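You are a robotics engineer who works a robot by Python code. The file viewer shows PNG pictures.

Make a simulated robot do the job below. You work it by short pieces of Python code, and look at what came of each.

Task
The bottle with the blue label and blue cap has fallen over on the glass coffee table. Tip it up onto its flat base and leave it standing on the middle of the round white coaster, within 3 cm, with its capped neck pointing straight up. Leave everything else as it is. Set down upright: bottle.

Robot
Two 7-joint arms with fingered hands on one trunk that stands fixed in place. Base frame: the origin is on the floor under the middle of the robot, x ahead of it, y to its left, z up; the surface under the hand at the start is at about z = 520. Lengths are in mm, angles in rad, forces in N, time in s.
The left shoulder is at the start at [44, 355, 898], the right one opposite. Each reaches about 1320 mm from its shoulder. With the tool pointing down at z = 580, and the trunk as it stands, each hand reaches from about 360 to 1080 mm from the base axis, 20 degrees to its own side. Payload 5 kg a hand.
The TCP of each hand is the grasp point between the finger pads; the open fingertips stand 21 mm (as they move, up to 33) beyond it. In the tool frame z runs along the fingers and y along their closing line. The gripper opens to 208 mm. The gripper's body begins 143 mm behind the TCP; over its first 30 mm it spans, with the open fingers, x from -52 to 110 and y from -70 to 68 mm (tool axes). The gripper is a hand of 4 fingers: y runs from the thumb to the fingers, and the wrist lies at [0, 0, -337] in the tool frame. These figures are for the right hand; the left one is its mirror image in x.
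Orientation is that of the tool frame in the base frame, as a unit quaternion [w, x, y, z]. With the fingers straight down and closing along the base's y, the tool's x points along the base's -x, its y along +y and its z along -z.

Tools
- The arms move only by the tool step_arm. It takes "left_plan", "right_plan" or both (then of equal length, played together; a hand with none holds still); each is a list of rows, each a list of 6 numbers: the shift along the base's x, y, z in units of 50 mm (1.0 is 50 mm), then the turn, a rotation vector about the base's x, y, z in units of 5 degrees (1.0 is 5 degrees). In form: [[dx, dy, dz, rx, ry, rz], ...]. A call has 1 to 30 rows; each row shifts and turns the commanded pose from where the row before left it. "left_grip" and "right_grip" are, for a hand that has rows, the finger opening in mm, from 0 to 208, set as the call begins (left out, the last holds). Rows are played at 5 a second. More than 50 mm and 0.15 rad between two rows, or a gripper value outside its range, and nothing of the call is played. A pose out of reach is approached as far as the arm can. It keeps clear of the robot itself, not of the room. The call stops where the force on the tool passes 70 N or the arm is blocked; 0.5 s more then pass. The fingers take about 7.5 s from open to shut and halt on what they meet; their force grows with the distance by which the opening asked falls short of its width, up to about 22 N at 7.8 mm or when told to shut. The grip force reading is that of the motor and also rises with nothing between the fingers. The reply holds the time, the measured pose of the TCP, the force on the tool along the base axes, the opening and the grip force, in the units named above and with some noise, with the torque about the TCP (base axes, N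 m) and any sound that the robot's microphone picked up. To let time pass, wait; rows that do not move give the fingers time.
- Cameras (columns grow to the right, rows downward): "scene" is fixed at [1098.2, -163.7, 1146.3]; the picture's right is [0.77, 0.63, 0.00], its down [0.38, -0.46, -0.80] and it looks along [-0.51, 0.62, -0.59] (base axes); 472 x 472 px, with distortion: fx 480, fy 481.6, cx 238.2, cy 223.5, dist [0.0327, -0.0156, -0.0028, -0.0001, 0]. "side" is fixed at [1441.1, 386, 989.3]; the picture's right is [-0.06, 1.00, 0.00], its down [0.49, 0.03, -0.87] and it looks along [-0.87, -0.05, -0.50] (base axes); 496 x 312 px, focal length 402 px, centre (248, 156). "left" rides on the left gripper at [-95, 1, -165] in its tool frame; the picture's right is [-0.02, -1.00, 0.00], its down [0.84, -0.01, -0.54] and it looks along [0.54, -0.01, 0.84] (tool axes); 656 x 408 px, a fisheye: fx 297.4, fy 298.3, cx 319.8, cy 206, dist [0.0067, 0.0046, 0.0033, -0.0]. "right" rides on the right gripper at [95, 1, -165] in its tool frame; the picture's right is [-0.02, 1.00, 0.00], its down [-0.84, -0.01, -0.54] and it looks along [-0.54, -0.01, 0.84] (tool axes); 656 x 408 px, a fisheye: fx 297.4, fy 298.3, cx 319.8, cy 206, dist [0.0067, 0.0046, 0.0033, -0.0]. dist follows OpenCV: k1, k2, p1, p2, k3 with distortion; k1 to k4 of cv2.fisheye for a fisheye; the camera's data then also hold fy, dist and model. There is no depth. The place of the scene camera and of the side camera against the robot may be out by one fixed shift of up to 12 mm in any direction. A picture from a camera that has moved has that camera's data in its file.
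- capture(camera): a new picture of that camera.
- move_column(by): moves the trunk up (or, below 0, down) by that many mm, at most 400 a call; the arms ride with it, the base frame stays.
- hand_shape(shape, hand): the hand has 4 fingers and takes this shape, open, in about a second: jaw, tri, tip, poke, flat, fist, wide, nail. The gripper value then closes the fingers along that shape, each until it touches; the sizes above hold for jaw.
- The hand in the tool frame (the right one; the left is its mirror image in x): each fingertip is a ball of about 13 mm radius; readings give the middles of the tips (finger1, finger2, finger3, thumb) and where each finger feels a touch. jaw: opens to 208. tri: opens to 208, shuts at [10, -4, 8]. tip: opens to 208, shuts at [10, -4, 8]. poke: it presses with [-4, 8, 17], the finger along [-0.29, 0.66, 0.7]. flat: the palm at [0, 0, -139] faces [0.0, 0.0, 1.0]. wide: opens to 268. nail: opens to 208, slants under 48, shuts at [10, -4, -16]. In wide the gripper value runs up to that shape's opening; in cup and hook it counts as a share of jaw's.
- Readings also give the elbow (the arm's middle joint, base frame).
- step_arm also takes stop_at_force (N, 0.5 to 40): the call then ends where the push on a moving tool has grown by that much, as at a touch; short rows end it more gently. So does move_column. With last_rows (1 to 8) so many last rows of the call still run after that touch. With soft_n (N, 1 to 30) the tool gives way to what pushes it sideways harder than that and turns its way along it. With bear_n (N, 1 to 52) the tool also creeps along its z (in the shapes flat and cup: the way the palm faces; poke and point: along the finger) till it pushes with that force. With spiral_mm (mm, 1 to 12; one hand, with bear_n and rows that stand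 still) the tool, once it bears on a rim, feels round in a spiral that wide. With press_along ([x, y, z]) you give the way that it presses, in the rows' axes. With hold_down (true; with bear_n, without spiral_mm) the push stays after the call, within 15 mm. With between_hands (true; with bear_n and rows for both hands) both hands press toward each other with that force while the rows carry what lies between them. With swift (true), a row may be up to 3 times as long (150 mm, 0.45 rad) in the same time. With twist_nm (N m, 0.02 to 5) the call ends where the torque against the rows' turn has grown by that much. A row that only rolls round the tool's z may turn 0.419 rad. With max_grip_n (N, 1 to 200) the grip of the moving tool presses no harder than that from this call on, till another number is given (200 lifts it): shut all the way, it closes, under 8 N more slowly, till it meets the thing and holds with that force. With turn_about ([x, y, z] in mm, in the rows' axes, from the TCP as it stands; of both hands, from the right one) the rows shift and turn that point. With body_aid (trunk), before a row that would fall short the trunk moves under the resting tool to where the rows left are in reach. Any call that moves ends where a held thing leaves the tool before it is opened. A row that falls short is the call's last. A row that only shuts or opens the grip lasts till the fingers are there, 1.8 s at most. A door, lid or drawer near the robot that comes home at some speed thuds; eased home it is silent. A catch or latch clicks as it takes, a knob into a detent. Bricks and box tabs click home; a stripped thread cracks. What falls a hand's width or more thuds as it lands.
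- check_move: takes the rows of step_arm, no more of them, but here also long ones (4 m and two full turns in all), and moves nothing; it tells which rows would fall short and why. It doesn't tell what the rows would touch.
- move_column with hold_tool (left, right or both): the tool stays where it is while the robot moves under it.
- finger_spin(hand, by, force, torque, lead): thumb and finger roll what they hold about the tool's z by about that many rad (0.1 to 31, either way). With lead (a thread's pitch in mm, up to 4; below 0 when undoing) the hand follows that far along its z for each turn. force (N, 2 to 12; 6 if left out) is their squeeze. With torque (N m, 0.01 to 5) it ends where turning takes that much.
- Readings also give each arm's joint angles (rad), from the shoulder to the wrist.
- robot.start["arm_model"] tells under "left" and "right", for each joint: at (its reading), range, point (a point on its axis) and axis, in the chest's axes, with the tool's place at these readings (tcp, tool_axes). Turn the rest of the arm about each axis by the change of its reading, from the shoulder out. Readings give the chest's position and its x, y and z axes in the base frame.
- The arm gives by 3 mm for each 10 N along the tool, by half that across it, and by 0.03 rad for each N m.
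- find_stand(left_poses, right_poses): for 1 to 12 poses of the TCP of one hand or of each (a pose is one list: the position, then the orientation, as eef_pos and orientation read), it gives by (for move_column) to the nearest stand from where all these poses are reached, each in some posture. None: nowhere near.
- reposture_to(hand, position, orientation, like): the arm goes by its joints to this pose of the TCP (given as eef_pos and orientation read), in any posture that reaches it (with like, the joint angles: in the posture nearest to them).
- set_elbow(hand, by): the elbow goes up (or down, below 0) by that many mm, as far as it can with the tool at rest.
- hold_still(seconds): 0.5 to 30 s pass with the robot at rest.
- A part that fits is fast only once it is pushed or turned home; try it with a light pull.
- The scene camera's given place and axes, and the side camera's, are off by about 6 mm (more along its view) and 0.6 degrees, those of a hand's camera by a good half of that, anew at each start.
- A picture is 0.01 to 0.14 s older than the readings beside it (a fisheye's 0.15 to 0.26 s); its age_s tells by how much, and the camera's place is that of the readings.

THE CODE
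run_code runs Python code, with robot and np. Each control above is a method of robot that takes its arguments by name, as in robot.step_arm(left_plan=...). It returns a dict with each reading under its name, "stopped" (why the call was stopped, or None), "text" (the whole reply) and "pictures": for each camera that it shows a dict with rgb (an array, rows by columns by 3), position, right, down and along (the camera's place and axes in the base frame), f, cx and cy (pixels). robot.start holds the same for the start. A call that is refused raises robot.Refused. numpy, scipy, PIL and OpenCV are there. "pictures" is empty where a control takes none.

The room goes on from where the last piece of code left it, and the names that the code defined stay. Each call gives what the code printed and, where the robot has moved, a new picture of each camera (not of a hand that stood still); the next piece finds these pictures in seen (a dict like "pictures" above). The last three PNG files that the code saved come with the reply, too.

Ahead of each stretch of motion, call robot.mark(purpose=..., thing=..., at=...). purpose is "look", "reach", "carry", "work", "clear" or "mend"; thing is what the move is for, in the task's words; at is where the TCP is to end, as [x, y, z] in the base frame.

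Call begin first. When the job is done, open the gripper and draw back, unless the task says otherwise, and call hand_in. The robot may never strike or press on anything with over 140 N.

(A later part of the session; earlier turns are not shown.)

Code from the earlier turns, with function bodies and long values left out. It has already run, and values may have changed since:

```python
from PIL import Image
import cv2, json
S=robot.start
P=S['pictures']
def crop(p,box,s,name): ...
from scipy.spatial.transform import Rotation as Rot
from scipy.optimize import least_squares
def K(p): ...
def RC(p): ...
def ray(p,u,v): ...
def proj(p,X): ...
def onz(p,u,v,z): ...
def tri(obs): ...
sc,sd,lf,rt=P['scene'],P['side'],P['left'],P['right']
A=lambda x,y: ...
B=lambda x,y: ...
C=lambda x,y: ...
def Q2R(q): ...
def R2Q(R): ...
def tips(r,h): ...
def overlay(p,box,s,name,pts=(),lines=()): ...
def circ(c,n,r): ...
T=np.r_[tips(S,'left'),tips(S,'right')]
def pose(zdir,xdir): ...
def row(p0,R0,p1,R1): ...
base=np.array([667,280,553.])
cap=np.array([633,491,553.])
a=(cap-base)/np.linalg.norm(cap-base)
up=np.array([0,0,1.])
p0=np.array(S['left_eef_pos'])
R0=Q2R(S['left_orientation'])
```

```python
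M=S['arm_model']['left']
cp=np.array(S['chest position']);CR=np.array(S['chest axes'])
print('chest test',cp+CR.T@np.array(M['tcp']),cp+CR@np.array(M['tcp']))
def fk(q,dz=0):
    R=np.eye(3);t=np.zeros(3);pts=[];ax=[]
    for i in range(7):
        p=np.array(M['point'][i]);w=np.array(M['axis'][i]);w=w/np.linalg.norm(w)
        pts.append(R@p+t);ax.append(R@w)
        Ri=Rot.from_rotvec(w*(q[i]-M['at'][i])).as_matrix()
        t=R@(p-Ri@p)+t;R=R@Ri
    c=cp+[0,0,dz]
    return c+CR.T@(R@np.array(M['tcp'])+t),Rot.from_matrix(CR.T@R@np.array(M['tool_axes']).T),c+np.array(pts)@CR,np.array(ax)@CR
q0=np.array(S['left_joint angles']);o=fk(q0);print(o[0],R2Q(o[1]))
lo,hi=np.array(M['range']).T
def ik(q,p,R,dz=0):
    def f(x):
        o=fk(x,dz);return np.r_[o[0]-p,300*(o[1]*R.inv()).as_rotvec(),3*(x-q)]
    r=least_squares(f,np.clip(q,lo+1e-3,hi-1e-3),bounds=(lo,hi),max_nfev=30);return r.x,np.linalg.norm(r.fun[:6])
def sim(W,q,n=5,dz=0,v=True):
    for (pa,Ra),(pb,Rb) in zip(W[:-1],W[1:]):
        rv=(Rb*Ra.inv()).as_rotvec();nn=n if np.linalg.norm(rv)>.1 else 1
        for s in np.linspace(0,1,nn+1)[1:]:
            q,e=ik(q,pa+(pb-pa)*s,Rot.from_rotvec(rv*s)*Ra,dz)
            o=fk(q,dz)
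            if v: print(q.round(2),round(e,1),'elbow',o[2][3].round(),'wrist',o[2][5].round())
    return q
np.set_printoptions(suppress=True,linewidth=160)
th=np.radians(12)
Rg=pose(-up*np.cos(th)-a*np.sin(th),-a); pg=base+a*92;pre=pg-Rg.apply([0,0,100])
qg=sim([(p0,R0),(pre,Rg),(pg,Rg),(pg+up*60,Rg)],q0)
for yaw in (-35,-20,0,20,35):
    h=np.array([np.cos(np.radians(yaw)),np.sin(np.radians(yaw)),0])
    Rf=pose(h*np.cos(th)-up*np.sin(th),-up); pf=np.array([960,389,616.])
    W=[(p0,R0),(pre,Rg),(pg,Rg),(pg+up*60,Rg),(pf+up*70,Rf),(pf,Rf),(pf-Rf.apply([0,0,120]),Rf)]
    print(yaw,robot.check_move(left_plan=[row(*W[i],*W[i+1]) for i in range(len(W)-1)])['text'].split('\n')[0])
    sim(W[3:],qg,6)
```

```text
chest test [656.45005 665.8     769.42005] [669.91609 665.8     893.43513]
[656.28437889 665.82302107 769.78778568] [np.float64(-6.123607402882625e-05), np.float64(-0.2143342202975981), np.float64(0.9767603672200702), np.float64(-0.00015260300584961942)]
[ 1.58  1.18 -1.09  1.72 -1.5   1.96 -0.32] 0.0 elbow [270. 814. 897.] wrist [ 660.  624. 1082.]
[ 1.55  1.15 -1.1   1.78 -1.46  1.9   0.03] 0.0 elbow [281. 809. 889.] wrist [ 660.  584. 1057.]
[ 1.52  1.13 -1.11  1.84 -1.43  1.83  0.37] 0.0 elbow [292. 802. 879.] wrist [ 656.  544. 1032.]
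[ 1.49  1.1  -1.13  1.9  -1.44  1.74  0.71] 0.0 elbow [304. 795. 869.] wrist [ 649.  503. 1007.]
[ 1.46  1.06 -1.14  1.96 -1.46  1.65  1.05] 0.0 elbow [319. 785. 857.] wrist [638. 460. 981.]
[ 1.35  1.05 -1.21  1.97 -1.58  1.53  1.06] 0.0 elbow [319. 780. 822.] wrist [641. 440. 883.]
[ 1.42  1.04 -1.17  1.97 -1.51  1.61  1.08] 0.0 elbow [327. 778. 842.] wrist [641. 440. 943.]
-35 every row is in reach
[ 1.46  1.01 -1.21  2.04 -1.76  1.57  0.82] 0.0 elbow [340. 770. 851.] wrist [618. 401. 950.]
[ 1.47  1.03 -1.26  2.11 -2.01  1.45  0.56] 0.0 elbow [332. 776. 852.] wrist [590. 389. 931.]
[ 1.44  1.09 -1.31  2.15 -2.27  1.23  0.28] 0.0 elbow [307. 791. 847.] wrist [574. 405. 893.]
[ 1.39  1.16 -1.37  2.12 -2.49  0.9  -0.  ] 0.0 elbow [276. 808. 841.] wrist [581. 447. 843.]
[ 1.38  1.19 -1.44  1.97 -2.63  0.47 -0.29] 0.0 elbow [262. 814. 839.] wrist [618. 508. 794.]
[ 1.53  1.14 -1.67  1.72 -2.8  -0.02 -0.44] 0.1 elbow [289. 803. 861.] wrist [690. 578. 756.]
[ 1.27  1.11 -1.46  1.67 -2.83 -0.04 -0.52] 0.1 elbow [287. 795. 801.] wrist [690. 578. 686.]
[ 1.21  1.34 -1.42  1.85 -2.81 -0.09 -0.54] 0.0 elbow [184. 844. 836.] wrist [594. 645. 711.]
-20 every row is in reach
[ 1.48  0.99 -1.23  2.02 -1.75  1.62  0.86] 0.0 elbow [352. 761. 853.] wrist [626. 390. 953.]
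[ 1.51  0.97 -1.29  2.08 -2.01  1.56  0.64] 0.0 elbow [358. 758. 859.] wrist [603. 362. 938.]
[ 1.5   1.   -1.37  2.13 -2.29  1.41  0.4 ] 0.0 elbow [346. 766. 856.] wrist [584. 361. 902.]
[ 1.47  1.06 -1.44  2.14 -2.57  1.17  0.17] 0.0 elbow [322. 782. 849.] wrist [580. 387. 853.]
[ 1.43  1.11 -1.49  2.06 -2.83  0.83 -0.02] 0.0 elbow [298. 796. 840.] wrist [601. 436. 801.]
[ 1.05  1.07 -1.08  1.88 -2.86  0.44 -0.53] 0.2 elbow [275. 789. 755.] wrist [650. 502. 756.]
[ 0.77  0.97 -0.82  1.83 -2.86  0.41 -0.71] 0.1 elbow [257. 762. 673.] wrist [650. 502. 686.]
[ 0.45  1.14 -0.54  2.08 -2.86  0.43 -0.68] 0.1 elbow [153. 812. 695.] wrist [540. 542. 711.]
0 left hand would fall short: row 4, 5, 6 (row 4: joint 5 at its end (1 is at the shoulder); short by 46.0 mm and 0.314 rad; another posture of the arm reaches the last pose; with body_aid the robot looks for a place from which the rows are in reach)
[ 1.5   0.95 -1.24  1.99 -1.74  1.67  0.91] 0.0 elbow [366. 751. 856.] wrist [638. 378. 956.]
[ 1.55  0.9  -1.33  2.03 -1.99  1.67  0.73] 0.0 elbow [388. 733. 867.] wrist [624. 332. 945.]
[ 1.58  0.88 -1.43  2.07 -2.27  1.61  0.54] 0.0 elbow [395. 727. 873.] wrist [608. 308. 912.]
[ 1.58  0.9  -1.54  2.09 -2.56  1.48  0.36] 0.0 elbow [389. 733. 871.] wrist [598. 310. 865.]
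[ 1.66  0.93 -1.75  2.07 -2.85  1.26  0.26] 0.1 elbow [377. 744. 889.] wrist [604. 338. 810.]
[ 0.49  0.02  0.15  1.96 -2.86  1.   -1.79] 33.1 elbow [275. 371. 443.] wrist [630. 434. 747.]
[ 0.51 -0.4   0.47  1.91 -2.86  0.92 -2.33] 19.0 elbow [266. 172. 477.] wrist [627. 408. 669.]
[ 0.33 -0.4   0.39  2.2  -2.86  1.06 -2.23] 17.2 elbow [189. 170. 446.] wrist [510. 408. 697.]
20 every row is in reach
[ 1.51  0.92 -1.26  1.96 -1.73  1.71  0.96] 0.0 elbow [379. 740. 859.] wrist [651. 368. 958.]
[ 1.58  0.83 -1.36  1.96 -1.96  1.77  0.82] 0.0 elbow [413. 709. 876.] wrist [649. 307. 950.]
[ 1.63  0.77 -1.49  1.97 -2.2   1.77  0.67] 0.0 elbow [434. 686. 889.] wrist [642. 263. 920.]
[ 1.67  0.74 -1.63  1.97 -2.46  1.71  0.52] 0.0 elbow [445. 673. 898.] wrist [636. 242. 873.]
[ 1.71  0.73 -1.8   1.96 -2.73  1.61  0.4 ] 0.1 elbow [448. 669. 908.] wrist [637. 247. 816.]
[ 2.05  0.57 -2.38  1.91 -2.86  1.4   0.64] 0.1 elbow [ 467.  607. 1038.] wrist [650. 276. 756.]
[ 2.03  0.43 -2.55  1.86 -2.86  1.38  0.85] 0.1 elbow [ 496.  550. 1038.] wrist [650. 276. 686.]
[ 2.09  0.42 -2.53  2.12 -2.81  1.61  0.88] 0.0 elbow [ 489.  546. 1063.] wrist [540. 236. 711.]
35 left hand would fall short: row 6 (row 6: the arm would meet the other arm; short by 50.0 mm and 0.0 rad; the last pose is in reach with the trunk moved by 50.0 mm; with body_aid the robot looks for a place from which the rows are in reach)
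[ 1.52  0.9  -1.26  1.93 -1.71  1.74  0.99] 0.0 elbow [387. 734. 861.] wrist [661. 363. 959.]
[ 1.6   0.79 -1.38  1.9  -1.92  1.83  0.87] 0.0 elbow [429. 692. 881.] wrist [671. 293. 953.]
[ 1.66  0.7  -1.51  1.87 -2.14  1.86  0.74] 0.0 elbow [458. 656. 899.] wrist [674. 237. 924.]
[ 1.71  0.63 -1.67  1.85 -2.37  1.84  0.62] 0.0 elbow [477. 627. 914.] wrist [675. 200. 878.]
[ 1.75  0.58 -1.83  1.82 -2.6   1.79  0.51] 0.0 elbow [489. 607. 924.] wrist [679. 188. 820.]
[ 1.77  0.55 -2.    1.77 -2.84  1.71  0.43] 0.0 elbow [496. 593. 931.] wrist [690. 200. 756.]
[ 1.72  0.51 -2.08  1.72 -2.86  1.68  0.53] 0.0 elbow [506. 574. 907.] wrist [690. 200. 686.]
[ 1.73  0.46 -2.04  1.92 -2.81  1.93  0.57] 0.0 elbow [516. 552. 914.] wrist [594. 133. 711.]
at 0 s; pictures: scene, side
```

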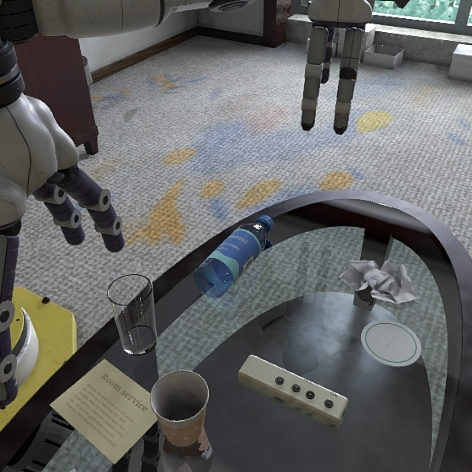

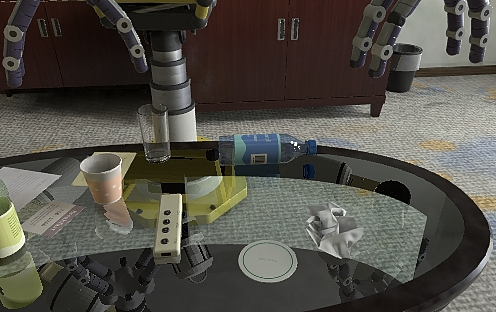

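```python
th=np.radians(15)
Rg=pose(-up*np.cos(th)-a*np.sin(th),-a); pg=base+a*96;pre=pg-Rg.apply([0,0,95])
def ease(n):
    t=np.linspace(0,1,n+1);return (0.25*t+0.75*(3*t**2-2*t**3))
def line(pa,Ra,pb,Rb,n):
    rv=(Rb*Ra.inv()).as_rotvec();return [(pa+(pb-pa)*s,Rot.from_rotvec(rv*s)*Ra) for s in ease(n)]
def rows(W): return [[float(x) for x in row(*W[i],*W[i+1])] for i in range(len(W)-1)]
ok={}
for yaw in (-45,-35,-30,-25,-20,-15):
    h=np.array([np.cos(np.radians(yaw)),np.sin(np.radians(yaw)),0])
    Rf=pose(h*np.cos(th)-up*np.sin(th),-up); pf=np.array([960,389,620.])
    W=[(p0,R0),(pre,Rg),(pg,Rg),(pg+up*60,Rg),(pf+up*50,Rf),(pf,Rf),(pf-Rf.apply([0,0,120])+up*40,Rf)]
    ok[yaw]=robot.check_move(left_plan=rows(W))['text'].split('\n')[0];print(yaw,ok[yaw])
if sum('every row' in v for v in ok.values())>=4:
    robot.mark(purpose='reach',thing='bottle with the blue label and blue cap',at=[float(x) for x in pg])
    r=robot.step_arm(left_plan=rows(line(p0,R0,pre,Rg,15)),left_grip=118)
    cmd=(pre.copy(),Rg)
    print(r['text'])
```

```text
-45 every row is in reach
-35 every row is in reach
-30 every row is in reach
-25 every row is in reach
-20 every row is in reach
-15 every row is in reach
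time: 3.4
left_eef_pos: [649.5, 398.5, 644.6]
left_orientation: [0.082, 0.756, -0.642, 0.099]
left_ft_force: [0.7, 0.4, 0.0]
left_ft_torque: [0.04, -0.01, 0.02]
left_finger_gap: 117.3
left_grasp_force: 0.1
left_shape: jaw
left_fingertips: [[-28.9, 72.5, 8.2], [29.8, 72.4, 7.9], [28.9, -72.5, 7.6], [-29.1, -71.3, 8.3]]
left_joint angles: [1.492, 1.117, -1.203, 1.965, -1.424, 1.574, 1.011]
left_elbow: [296.6, 796.4, 866.4]
right_eef_pos: [675.1, -0.7, 744.5]
right_orientation: [0.0, -0.215, 0.977, 0.0]
right_ft_force: [0.9, -0.5, 0.7]
right_ft_torque: [0.0, -0.02, 0.01]
right_finger_gap: 208.0
right_grasp_force: 0.1
right_shape: jaw
right_fingertips: [[28.7, 115.4, 9.4], [-29.4, 115.8, 9.1], [-29.0, -116.5, 9.1], [29.4, -116.9, 7.5]]
right_joint angles: [1.639, 0.188, -1.162, 1.571, -1.602, 1.974, 2.508]
right_elbow: [551.2, -417.4, 899.0]
left joints allow a turn about the tool's z of: [4.014, -1.92]
trunk travel left (down, up): [-278.0, 343.0]
chest position: [24.5, 0.7, 900.3]
chest axes: [[0.9953, 0.0, -0.0971], [0.0, 1.0, 0.0001], [0.0971, -0.0001, 0.9953]]
at 3 s; pictures: scene, left, side
```

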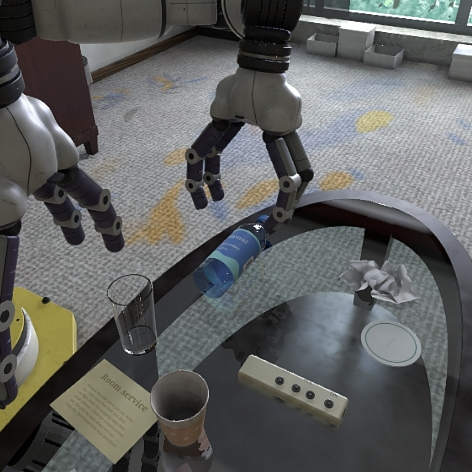

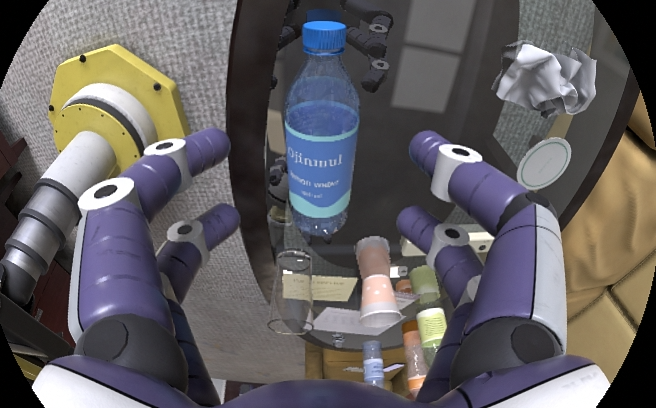

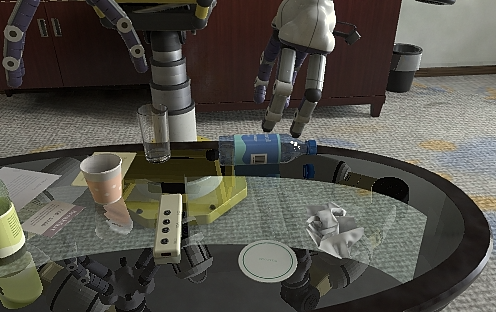

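```python
r1=r
l1=robot.capture(camera='left')['pictures']['left']; s1=seen['scene'];d1=seen['side']
def bottle(b,a,L=214,rad=32.5):
    return [circ(b,a,rad),circ(b+a*32,a,rad),circ(b+a*133,a,rad),circ(b+a*L,a,15),circ(b+a*(L-16),a,15),np.array([b+a*t for t in np.linspace(0,L,9)])]
T=tips(r1,'left')
overlay(l1,(170,0,470,280),4,'a.png',lines=bottle(base,a)+[circ(t,t-l1['position'],13) for t in T])
overlay(l1,(460,20,640,220),5,'b.png',lines=[circ([959,389,523],up,48)])
overlay(d1,(200,20,370,190),6,'c.png',lines=bottle(base,a)+[circ(t,t-d1['position'],13) for t in T])
```

```text
at 3 s; pictures: a.png, b.png, c.png
```

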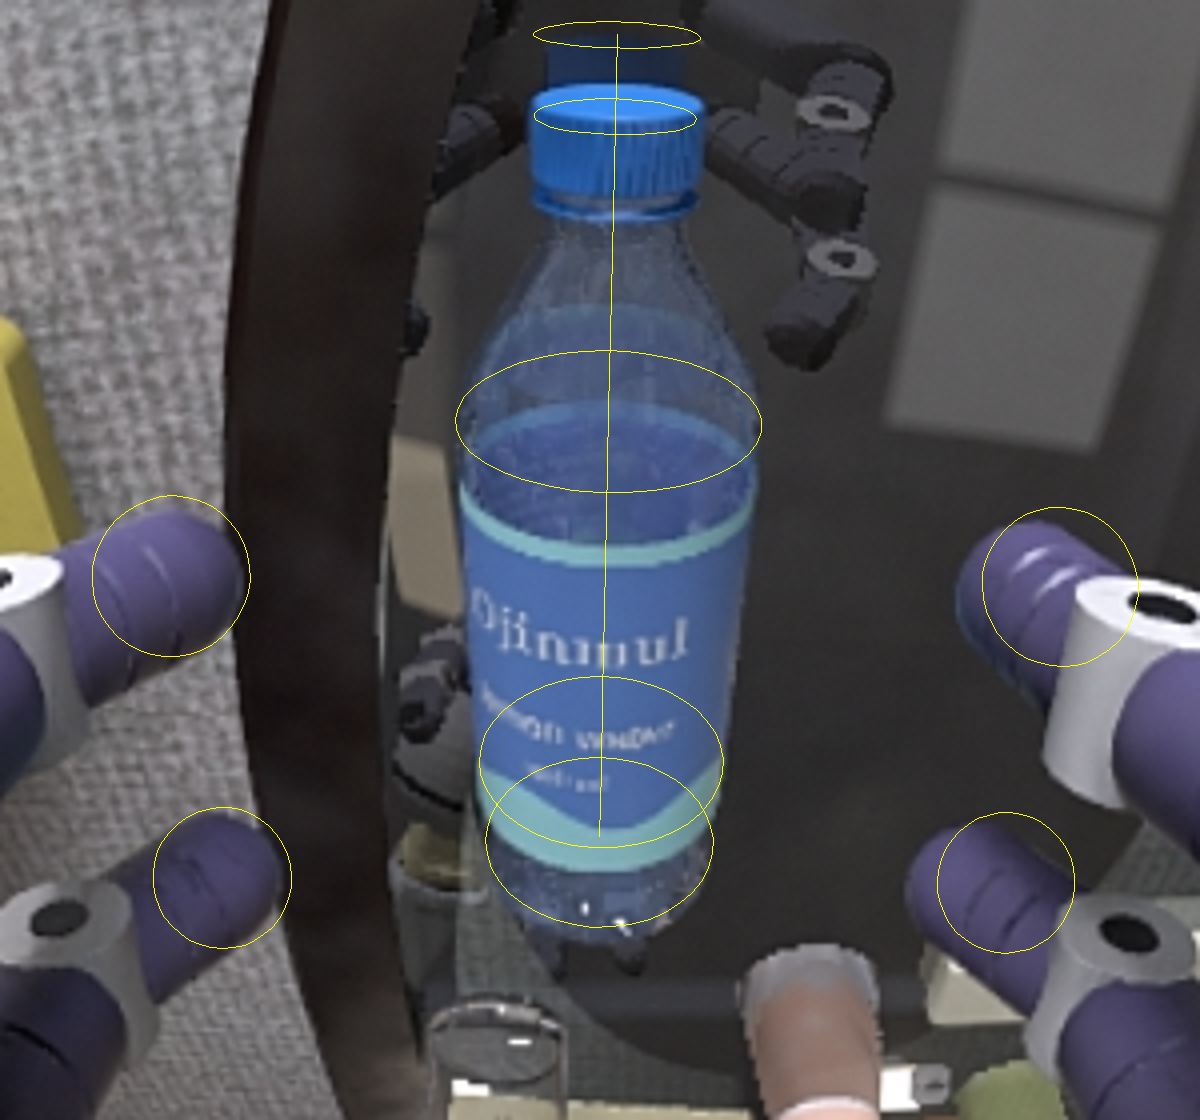

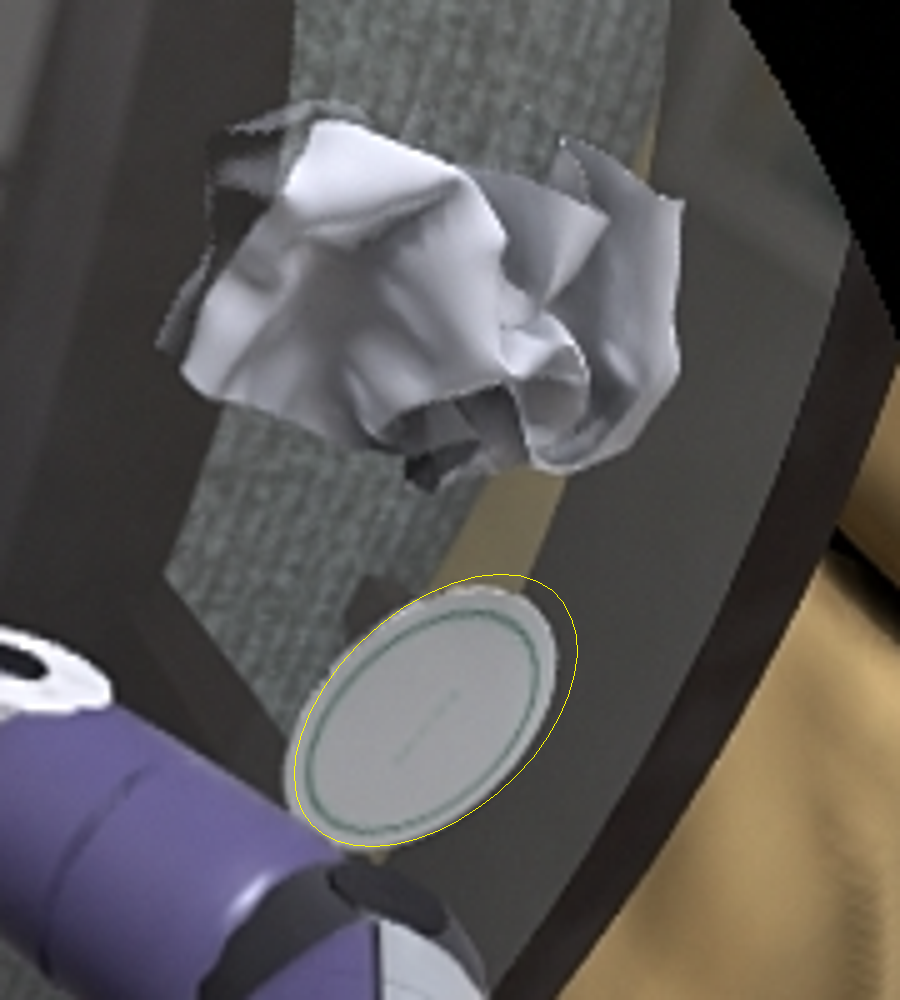

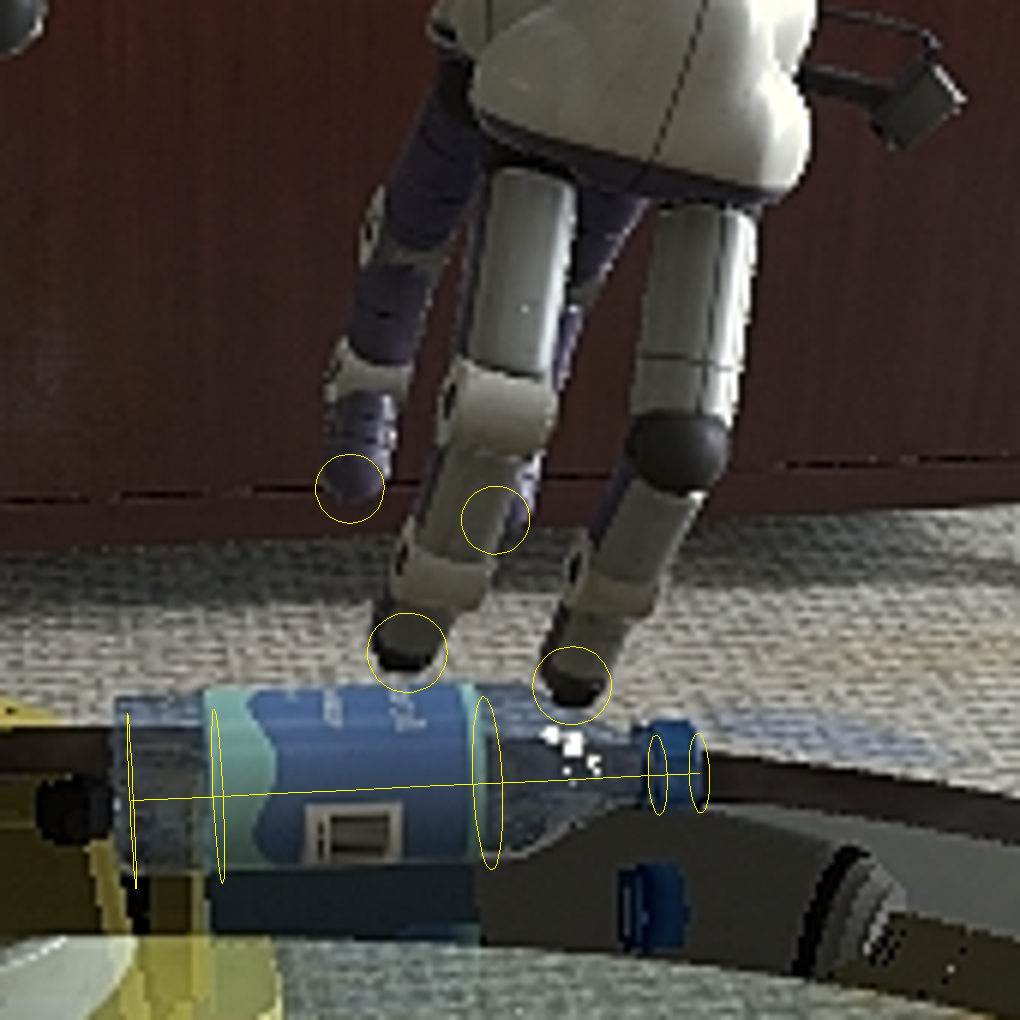

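```python
def cr(box,s): return lambda x,y:(box[0]+(x+.5)/s-.5,box[1]+(y+.5)/s-.5)
La=cr((170,0),4);Lb=cr((460,20),5);Dc=cr((200,20),6);Sa=cr((170,190),4);Db=cr((190,110),5);L0=cr((400,0),4);S3=cr((0,0),3);F2=cr((0,0),2)
cams={'sc':(sc,0),'sd':(sd,1),'l0':(lf,2),'l1':(l1,2),'r0':(rt,3)}
def corr(p,i,x):
    d=x[6*i:6*i+6];q=dict(p);R=RC(p);U,_,Vt=np.linalg.svd(R);R=U@Vt
    q['position']=np.array(p['position'])+R@d[:3]+(x[24:27] if i<2 else 0)
    R=R@Rot.from_rotvec(d[3:]/1000).as_matrix();q['right'],q['down'],q['along']=R.T;return q
T0=tips(S,'left');TR=tips(S,'right');T1=tips(r1,'left')
known=[('l1',T1[0],La(165,590)),('l1',T1[1],La(214,883)),('l1',T1[3],La(1036,598)),('l1',T1[2],La(974,893)),
('l0',T0[0],F2(305,299)),('l0',T0[1],F2(340,437)),('l0',T0[3],F2(970,308)),('l0',T0[2],F2(932,444)),
('sd',T1[1],Dc(356,470)),('sd',T1[2],Dc(411,632)),('sd',T1[3],Dc(579,667)),
('sd',T0[2],S3(1073,183)),('sd',T0[3],S3(1131,211)),('sd',T0[1],S3(1359,146)),('sd',T0[0],S3(1428,168)),
('sc',T0[2],S3(923,371)),('sc',T0[3],S3(1021,382)),('sc',TR[0],S3(225,707)),('sc',TR[1],S3(343,727)),
('r0',TR[0],F2(977,291)),('r0',TR[1],F2(941,432)),('r0',TR[3],F2(309,299)),('r0',TR[2],F2(347,437))]
feat={'cap':[('l1',La(617,103)),('l0',L0(86,702)),('sd',Db(628,187))],
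'coaster':[('l1',Lb(427,722)),('sc',Sa(884,609)),('sd',Db(390,749)),('l0',L0(634,138)),('r0',F2(852,612))],
'b1':[('sc',S3(838,1141)),('sd',S3(501,637)),('l0',L0(764,548)),('r0',F2(760,526))],
'b4':[('sc',S3(986,1210)),('sd',S3(492,722)),('l0',L0(828,408)),('r0',F2(731,581))],
'c1':[('sc',S3(314,1076)),('sd',S3(410,458)),('r0',F2(765,201))],
'c2':[('sc',S3(150,1214)),('sd',S3(281,456)),('r0',F2(627,144))],
'c3':[('sc',S3(344,1391)),('sd',S3(215,555)),('r0',F2(556,324)),('l0',L0(792,861))],
'ptip':[('sc',Sa(675,355)),('sd',Db(585,480)),('l0',L0(382,312)),('l1',Lb(183,372))],
'labtop':[('l1',La(607,474)),('sd',Db(447,194)),('sc',Sa(305,215))],
'base':[('l1',La(598,858)),('sc',Sa(158,370)),('sd',Db(148,205))]}
for c,X,u in known: print(c,(np.array(u)-proj(cams[c][0],X)[0]).round(1),end='; ')
names=list(feat)
X0=np.array([tri([(cams[c][0],*u) for c,u in feat[n]])[0] for n in names])
sig=np.r_[[4,4,7,7,7,7]*2,[2.2,2.2,3,4,4,4]*2,[6,6,6]]
def res(x):
    cc={k:corr(p,i,x) for k,(p,i) in cams.items()};X=x[27:].reshape(-1,3);o=[x[:27]/sig]
    for c,Y,u in known:o.append((proj(cc[c],Y)[0]-u)/1.5)
    for n,Y in zip(names,X):
        for c,u in feat[n]:o.append((proj(cc[c],Y)[0]-u)/(1.5 if n in('ptip','labtop','base') else .6))
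    return np.concatenate(o)
sol=least_squares(res,np.r_[np.zeros(27),X0.ravel()]);xc=sol.x
cov=np.sqrt(np.diag(np.linalg.inv(sol.jac.T@sol.jac)))
print('\n',xc[:24].reshape(4,6).round(1),xc[24:27],np.sqrt(np.mean(sol.fun**2)),np.abs(sol.fun).max())
F=dict(zip(names,xc[27:].reshape(-1,3)))
for i,n in enumerate(names):print(n,F[n].round(1),cov[27+3*i:30+3*i].round(1))
b2=F['base'];L=np.linalg.norm(F['cap']-b2);a2=(F['cap']-b2)/L;print(L,a2)
overlay(corr(l1,2,xc),(170,0,470,280),4,'a.png',lines=bottle(b2,a2,L))
overlay(corr(s1,0,xc),(170,190,440,390),4,'b.png',lines=bottle(b2,a2,L)+[circ(F['coaster'],up,48)])
overlay(corr(d1,1,xc),(190,110,390,300),5,'c.png',lines=bottle(b2,a2,L)+[circ(F['coaster'],up,48)])
```

```text
l1 [-1.4  3.5]; l1 [-2.   1.4]; l1 [-5.9  2.9]; l1 [-7.9  2.7]; l0 [-0.4  1.3]; l0 [0.  0.7]; l0 [-3.3  1.2]; l0 [-2.6  2.2]; sd [ 1.1 -3.1]; sd [ 0.7 -3.4]; sd [ 1.2 -3. ]; sd [ 0.6 -4.4]; sd [ 1.5 -4. ]; sd [ 1.  -4.1]; sd [ 1.5 -4.5]; sc [ 0.5 -4.8]; sc [ 1.8 -4.7]; sc [ 0.  -6.9]; sc [ 0.  -6.7]; r0 [ 2.3 -1.9]; r0 [ 1.6 -1.6]; r0 [ 5.5 -3.5]; r0 [ 2.4 -2.7]; 
 [[-0.4  1.2 -0.3 -2.6 -3.6  2.9]
 [ 0.5  1.8  0.4  1.4 -3.4  3.4]
 [ 3.  -1.4 -4.  -0.7 -1.2 -0.9]
 [-2.8  1.5 -1.5 -1.7  1.9 -3.7]] [ 2.17336835 -0.76751095 -5.75188327] 0.662335804980565 2.583077613939414
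cap [637.6 482.  550.5] [0.6 0.7 1.6]
coaster [964.5 386.  518.7] [0.9 0.8 1.1]
b1 [873.7 201.5 537.1] [1.  0.9 1.2]
b4 [948.4 214.8 536.6] [1.  1.  1.2]
c1 [633.   69.7 522.2] [1.  1.  1.7]
c2 [637.5 -29.3 523.6] [1.  0.9 1.9]
c3 [774.5 -24.4 521.4] [1.  0.9 1.5]
ptip [825.  455.1 524.9] [1.5 1.3 1.9]
labtop [650.5 401.  554.2] [1.3 1.6 2.3]
base [670.2 274.3 554.7] [1.6 1.9 2. ]
210.28595139975286 [-0.15510988  0.98769161 -0.02015442]
at 3 s; pictures: a.png, b.png, c.png
```

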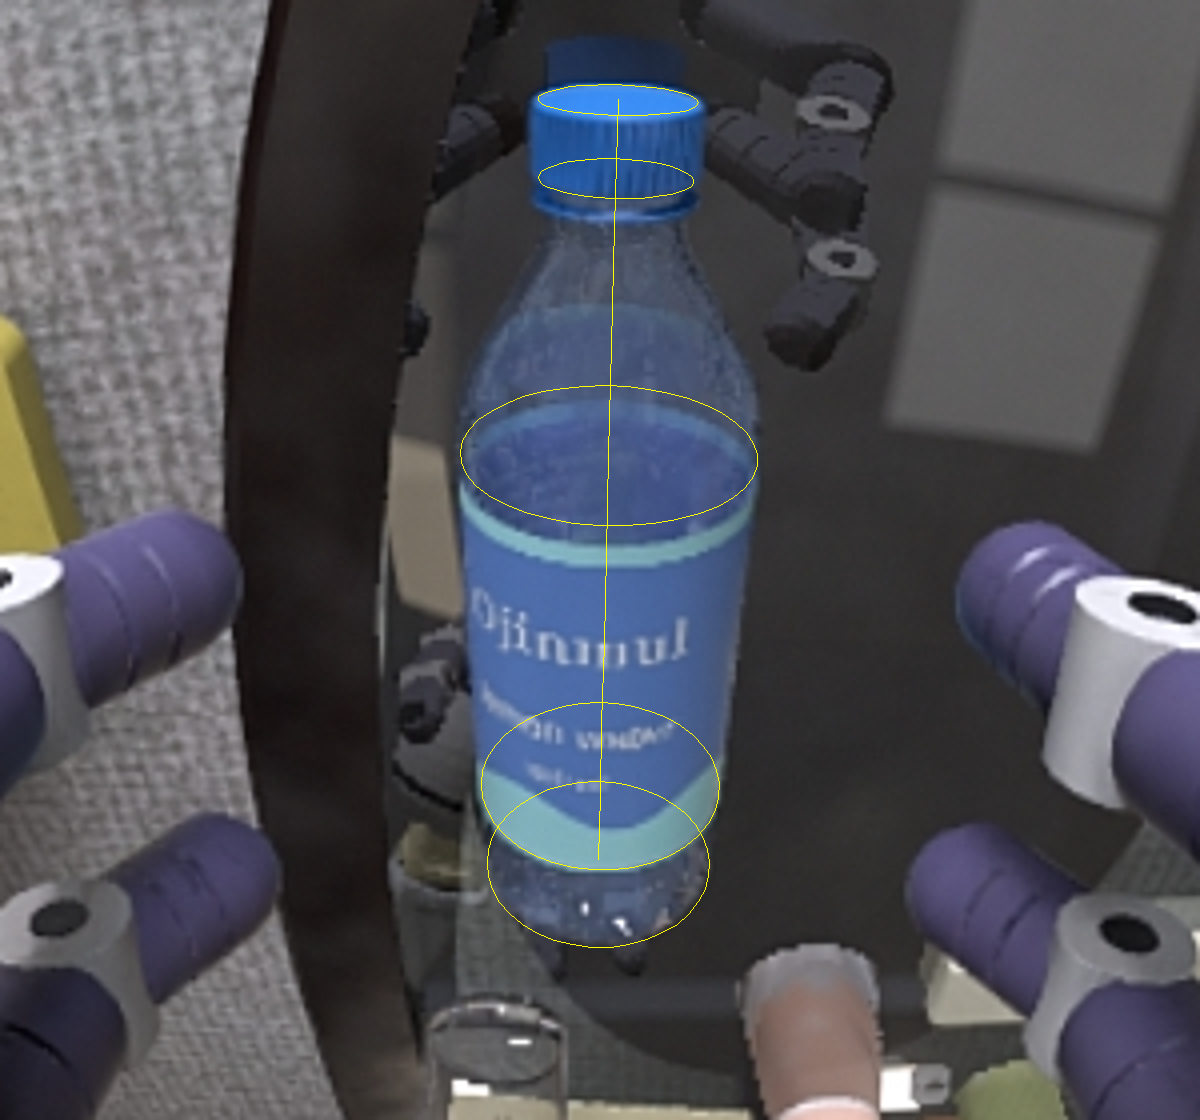

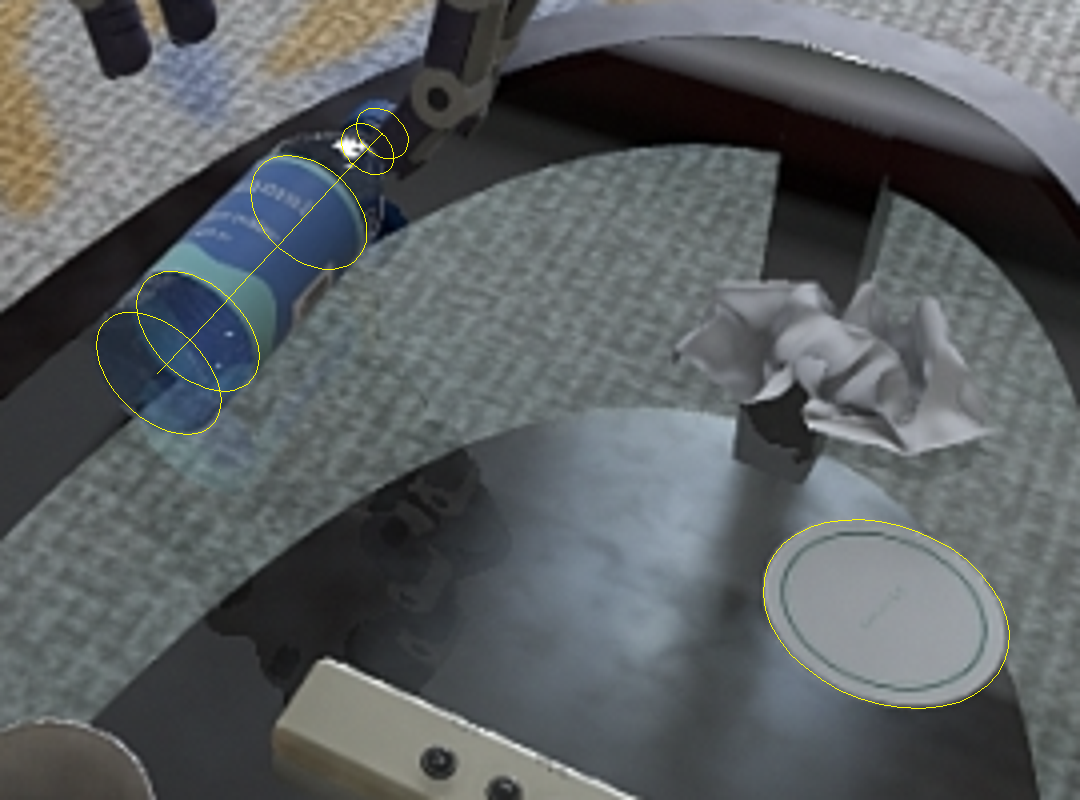

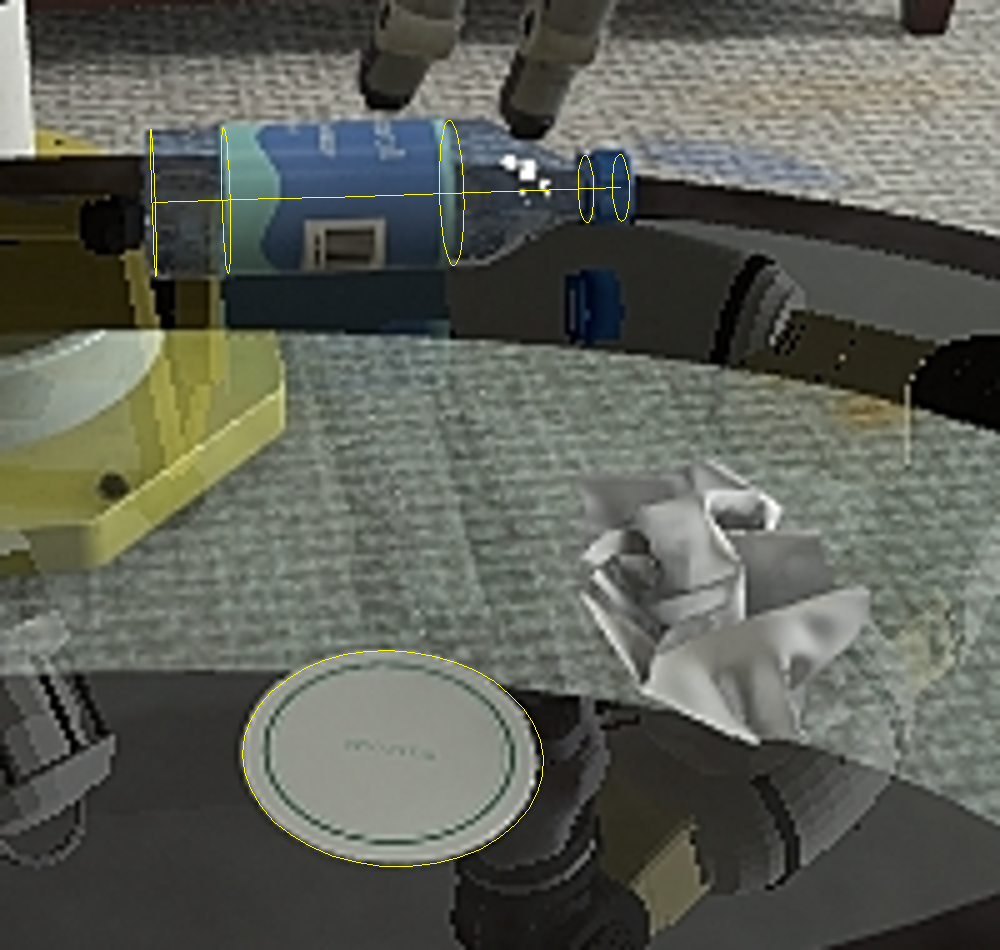

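```python
base=np.array([669,274,553.]);pg=base+a*97
r=robot.step_arm(left_plan=rows(line(*cmd,pg,Rg,8)),left_grip=96)
cmd=(pg.copy(),Rg)
def show(r):
    print('stopped',r['stopped']);print('\n'.join(l for l in r['text'].split('\n') if not l.startswith(('right','chest axes','trunk'))))
show(r)
if not r['stopped'] and np.linalg.norm(r['left_ft_force'])<4:
    r=robot.step_arm(left_plan=[[0]*6],left_grip=50,max_grip_n=18);show(r)
```

```text
stopped None
time: 5.4
left_eef_pos: [653.4, 370.0, 552.9]
left_orientation: [0.084, 0.754, -0.644, 0.1]
left_ft_force: [-0.1, 0.2, 0.7]
left_ft_torque: [0.01, -0.05, 0.02]
left_finger_gap: 96.0
left_grasp_force: 0.0
left_shape: jaw
left_fingertips: [[-28.9, 61.9, 8.8], [28.6, 60.9, 8.7], [28.7, -60.8, 9.4], [-28.6, -60.9, 9.1]]
left_joint angles: [1.395, 1.082, -1.272, 1.974, -1.532, 1.447, 1.023]
left_elbow: [309.3, 791.1, 832.5]
left joints allow a turn about the tool's z of: [4.014, -1.92]
chest position: [25.9, 0.3, 898.5]
stopped None
time: 6.6
left_eef_pos: [653.2, 370.3, 552.8]
left_orientation: [0.084, 0.754, -0.644, 0.1]
left_ft_force: [0.3, -0.8, 0.3]
left_mean force: [-0.05, 0.06, 0.16]
left_ft_torque: [-0.03, -0.01, 0.01]
left_finger_gap: 57.6
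left_grasp_force: 17.5
left_shape: jaw
left_fingertips: [[-28.9, 38.9, 6.8], [28.7, 39.9, 7.6], [29.2, -40.5, 7.1], [-29.2, -38.7, 7.5]]
left_touch: [[-27.8, 29.8, 1.4], [30.3, 30.2, 7.7], [29.9, -31.1, 6.8], [-28.0, -29.7, 1.3]]
left_joint angles: [1.395, 1.084, -1.272, 1.976, -1.534, 1.445, 1.023]
left_elbow: [307.1, 788.4, 836.4]
left joints allow a turn about the tool's z of: [4.014, -1.92]
chest position: [25.9, 0.3, 898.5]
at 7 s; pictures: scene, left, side
```

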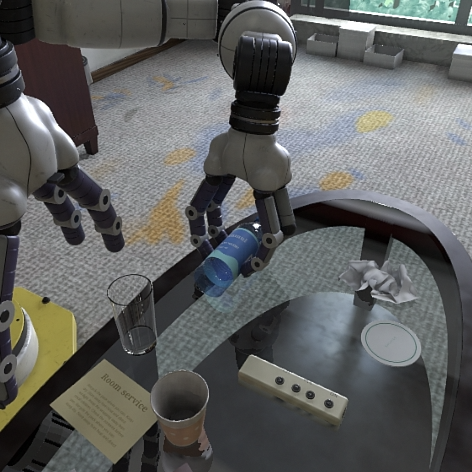

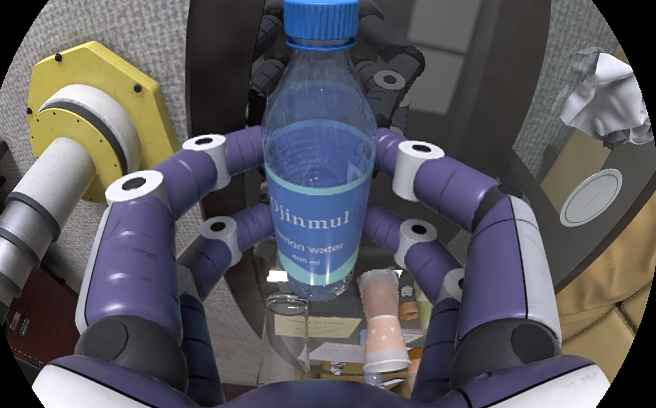

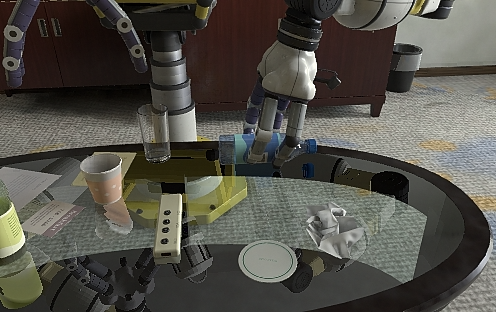

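```python
r2=r;l2=robot.capture(camera='left')['pictures']['left']
l2c=corr(l2,2,xc);l1c=corr(l1,2,xc);l0c=corr(lf,2,xc);scc=corr(sc,0,xc);sdc=corr(sd,1,xc)
overlay(l2c,(170,0,470,320),3,'a.png',lines=bottle(base,a,211))
# visual hull of the paper ball
polys=[(scc,[Sa(*u) for u in [(672,358),(722,282),(868,281),(937,298),(992,433),(905,455),(810,432),(745,402)]]),
(sdc,[Db(*u) for u in [(582,478),(702,460),(780,500),(822,535),(870,592),(800,738),(757,744),(645,695),(582,600)]]),
(l1c,[Lb(*u) for u in [(180,372),(215,280),(312,120),(565,138),(685,202),(680,370),(630,450),(570,477),(380,450)]])]
G=np.stack(np.meshgrid(np.arange(780,1020,4),np.arange(400,600,4),np.arange(520,640,3)),-1).reshape(-1,3).astype(float)
for p,pl in polys:
    m=np.zeros((3000,3000),np.uint8);cv2.fillPoly(m,[(np.array(pl)*4).astype(np.int32)],1)
    u=np.clip((proj(p,G)*4).astype(int),0,2999);G=G[m[u[:,1],u[:,0]]>0]
print('paper hull',G.min(0),G.max(0))
from scipy.spatial import cKDTree
kd=cKDTree(G)
bt=Rg.inv().apply(base-pg);at=Rg.inv().apply(a)
co=np.array([963,386.5,521.])
def handpts(g):
    o=[]
    for x in(-29,29):
        for s in(-1,1):
            for t in np.linspace(0,1,6):
                o+= [[x,s*(g/2+13+t*40),8-70*t],[x,s*((g/2+53)*(1-t)+45*t),-62-80*t]]
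    o+=[[43,y,z] for y in(-55,-25,0,25,55) for z in range(-150,-340,-20)]
    return np.array(o,float)
def bez(Ps,s):
    Ps=[np.array(p,float) for p in Ps]
    while len(Ps)>1:Ps=[Ps[i]*(1-s)+Ps[i+1]*s for i in range(len(Ps)-1)]
    return Ps[0]
def carry(yaw,n=28,hov=32):
    h=np.array([np.cos(np.radians(yaw)),np.sin(np.radians(yaw)),0])
    Rf=pose(h*np.cos(th)-up*np.sin(th),-up);pf=co-Rf.apply(bt);ph=pf+up*hov
    rv=(Rf*Rg.inv()).as_rotvec();W=[]
    for i,s in enumerate(ease(n)):
        t=np.clip((i-3)/(n-5),0,1);t=.4*t+.6*(3*t*t-2*t**3)
        W.append((bez([pg,pg+up*190,ph+[-40,-25,95],ph],s),Rot.from_rotvec(rv*t)*Rg))
    return W,pf,Rf
for yaw in(-35,-30,-25,-20,-15):
    W,pf,Rf=carry(yaw)
    cb=min(kd.query(R.apply(circ(bt,at,33))+p)[0].min() for p,R in W)
    zb=[round((R.apply(circ(bt,at,33))+p)[:,2].min()) for p,R in W]
    print(yaw,'hand-paper',(kd.query(Rf.apply(handpts(100))+pf)[0].min()-15).round(),'bottle-paper',cb.round(),zb[::2],np.linalg.norm(np.array(rows(W))[:,3:],axis=1).max()*5)
    print(robot.check_move(left_plan=rows(W+[(pf,Rf),(pf-Rf.apply([0,0,120])+up*40,Rf)]))['text'].split('\n')[0])
    q=sim(W,np.array(r2['left_joint angles']),1,v=False);sim([W[-1],(pf,Rf)],q)
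```

```text
paper hull [824. 456. 520.] [960. 540. 577.]
-35 hand-paper 30.0 bottle-paper 59.0 [520, 536, 559, 583, 605, 620, 627, 626, 619, 608, 595, 582, 571, 561, 553] 8.36306755038368
every row is in reach
[ 1.46  1.1  -1.68  1.67 -2.42 -0.03 -0.85] 0.0 elbow [302. 794. 841.] wrist [696. 573. 705.]
-30 hand-paper 27.0 bottle-paper 59.0 [520, 536, 559, 583, 604, 619, 626, 625, 619, 608, 595, 583, 571, 561, 553] 8.172690005148397
every row is in reach
[ 1.27  1.1  -1.44  1.73 -2.76  0.13 -0.57] 0.0 elbow [289. 794. 802.] wrist [681. 549. 705.]
-25 hand-paper 25.0 bottle-paper 59.0 [520, 536, 559, 583, 603, 618, 625, 625, 618, 608, 595, 583, 571, 561, 553] 7.9844763857119325
every row is in reach
[ 1.14  1.08 -1.28  1.78 -2.86  0.28 -0.51] 0.0 elbow [283. 789. 772.] wrist [668. 524. 705.]
-20 hand-paper 23.0 bottle-paper 59.0 [520, 536, 559, 582, 603, 617, 624, 624, 618, 608, 595, 583, 571, 561, 553] 7.798693115622538
every row is in reach
[ 0.95  1.03 -1.04  1.83 -2.86  0.43 -0.59] 0.1 elbow [276. 776. 723.] wrist [657. 498. 705.]
-15 hand-paper 21.0 bottle-paper 59.0 [520, 536, 559, 582, 602, 617, 624, 624, 618, 608, 595, 583, 571, 561, 553] 7.615622278545059
every row is in reach
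[ 0.75  0.91 -0.76  1.86 -2.86  0.59 -0.74] 0.1 elbow [268. 744. 653.] wrist [649. 471. 705.]
at 7 s; pictures: scene, side, a.png
```

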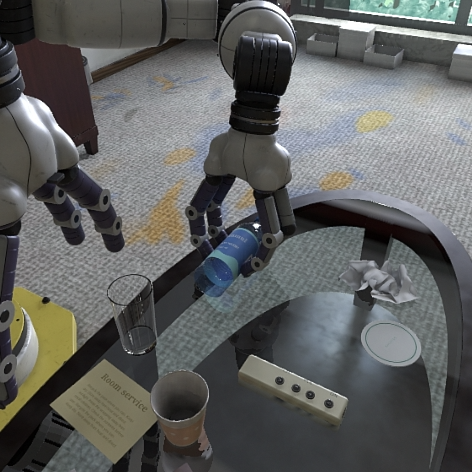

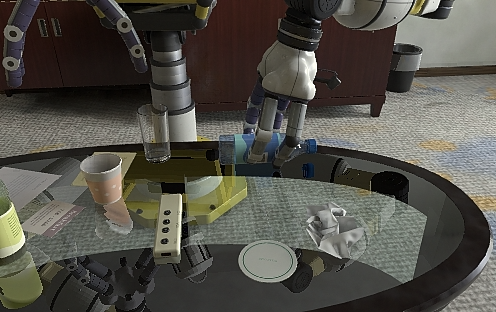

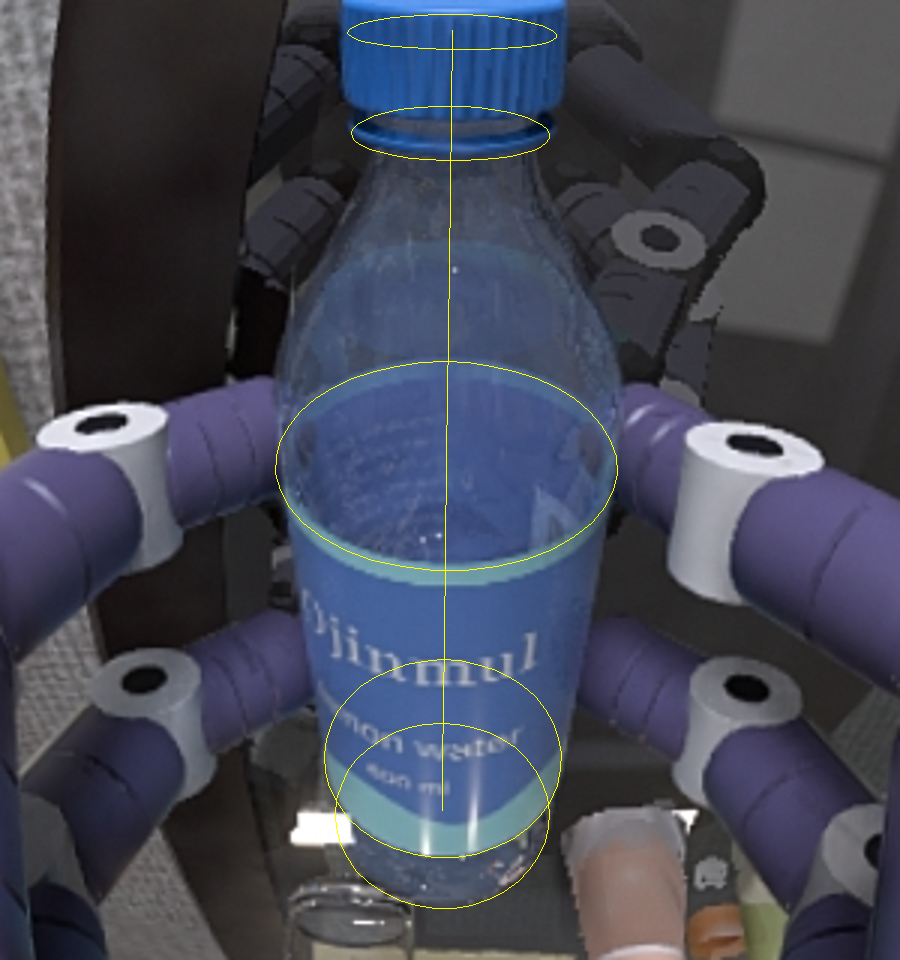

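```python
W,pf,Rf=carry(-35,30)
robot.mark(purpose='carry',thing='bottle with the blue label and blue cap',at=[float(x) for x in pf])
r=robot.step_arm(left_plan=rows(W));cmd=W[-1];show(r);r3=r
print(cmd[0],R2Q(cmd[1]))
l3=robot.capture(camera='left')['pictures']['left'];s3=robot.capture(camera='scene')['pictures']['scene'];d3=robot.capture(camera='side')['pictures']['side']
Rn=Q2R(r['left_orientation']);pn=np.array(r['left_eef_pos']);bn=pn+Rn.apply(bt);an=Rn.apply(at);print(bn,an)
ln=bottle(bn,an,211)+[circ(co,up,47)]
overlay(corr(l3,2,xc),(170,0,470,340),3,'a.png',lines=ln)
overlay(corr(s3,0,xc),(272,160,472,390),4,'b.png',lines=ln)
overlay(corr(d3,1,xc),(190,90,390,300),5,'c.png',lines=ln)
```

```text
stopped None
time: 13.1
left_eef_pos: [961.8, 385.7, 649.9]
left_orientation: [0.58, 0.24, 0.757, -0.183]
left_ft_force: [0.3, -0.6, -0.4]
left_ft_torque: [-0.03, -0.02, 0.08]
left_finger_gap: 57.3
left_grasp_force: 17.9
left_shape: jaw
left_fingertips: [[-28.9, 38.9, 6.8], [28.7, 39.9, 7.6], [29.1, -39.9, 7.1], [-29.2, -38.7, 7.5]]
left_touch: [[-27.3, 30.5, 2.4], [29.0, 30.5, 8.2], [30.8, -30.8, 7.3], [-27.8, -29.7, 1.6]]
left_joint angles: [1.6, 1.11, -1.805, 1.691, -2.227, -0.03, -0.986]
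left_elbow: [303.0, 796.6, 872.6]
left joints allow a turn about the tool's z of: [2.618, -4.538]
chest position: [24.0, -0.1, 901.4]
[963.  386.5 650. ] [np.float64(-0.5805860938073304), np.float64(-0.23856595048166174), np.float64(-0.7566345285684771), np.float64(0.18305809221743125)]
[961.72666591 385.91017608 552.90025542] [ 0.00075602 -0.00216676  0.99999737]
at 13 s; pictures: scene, left, side, a.png, b.png, c.png
```

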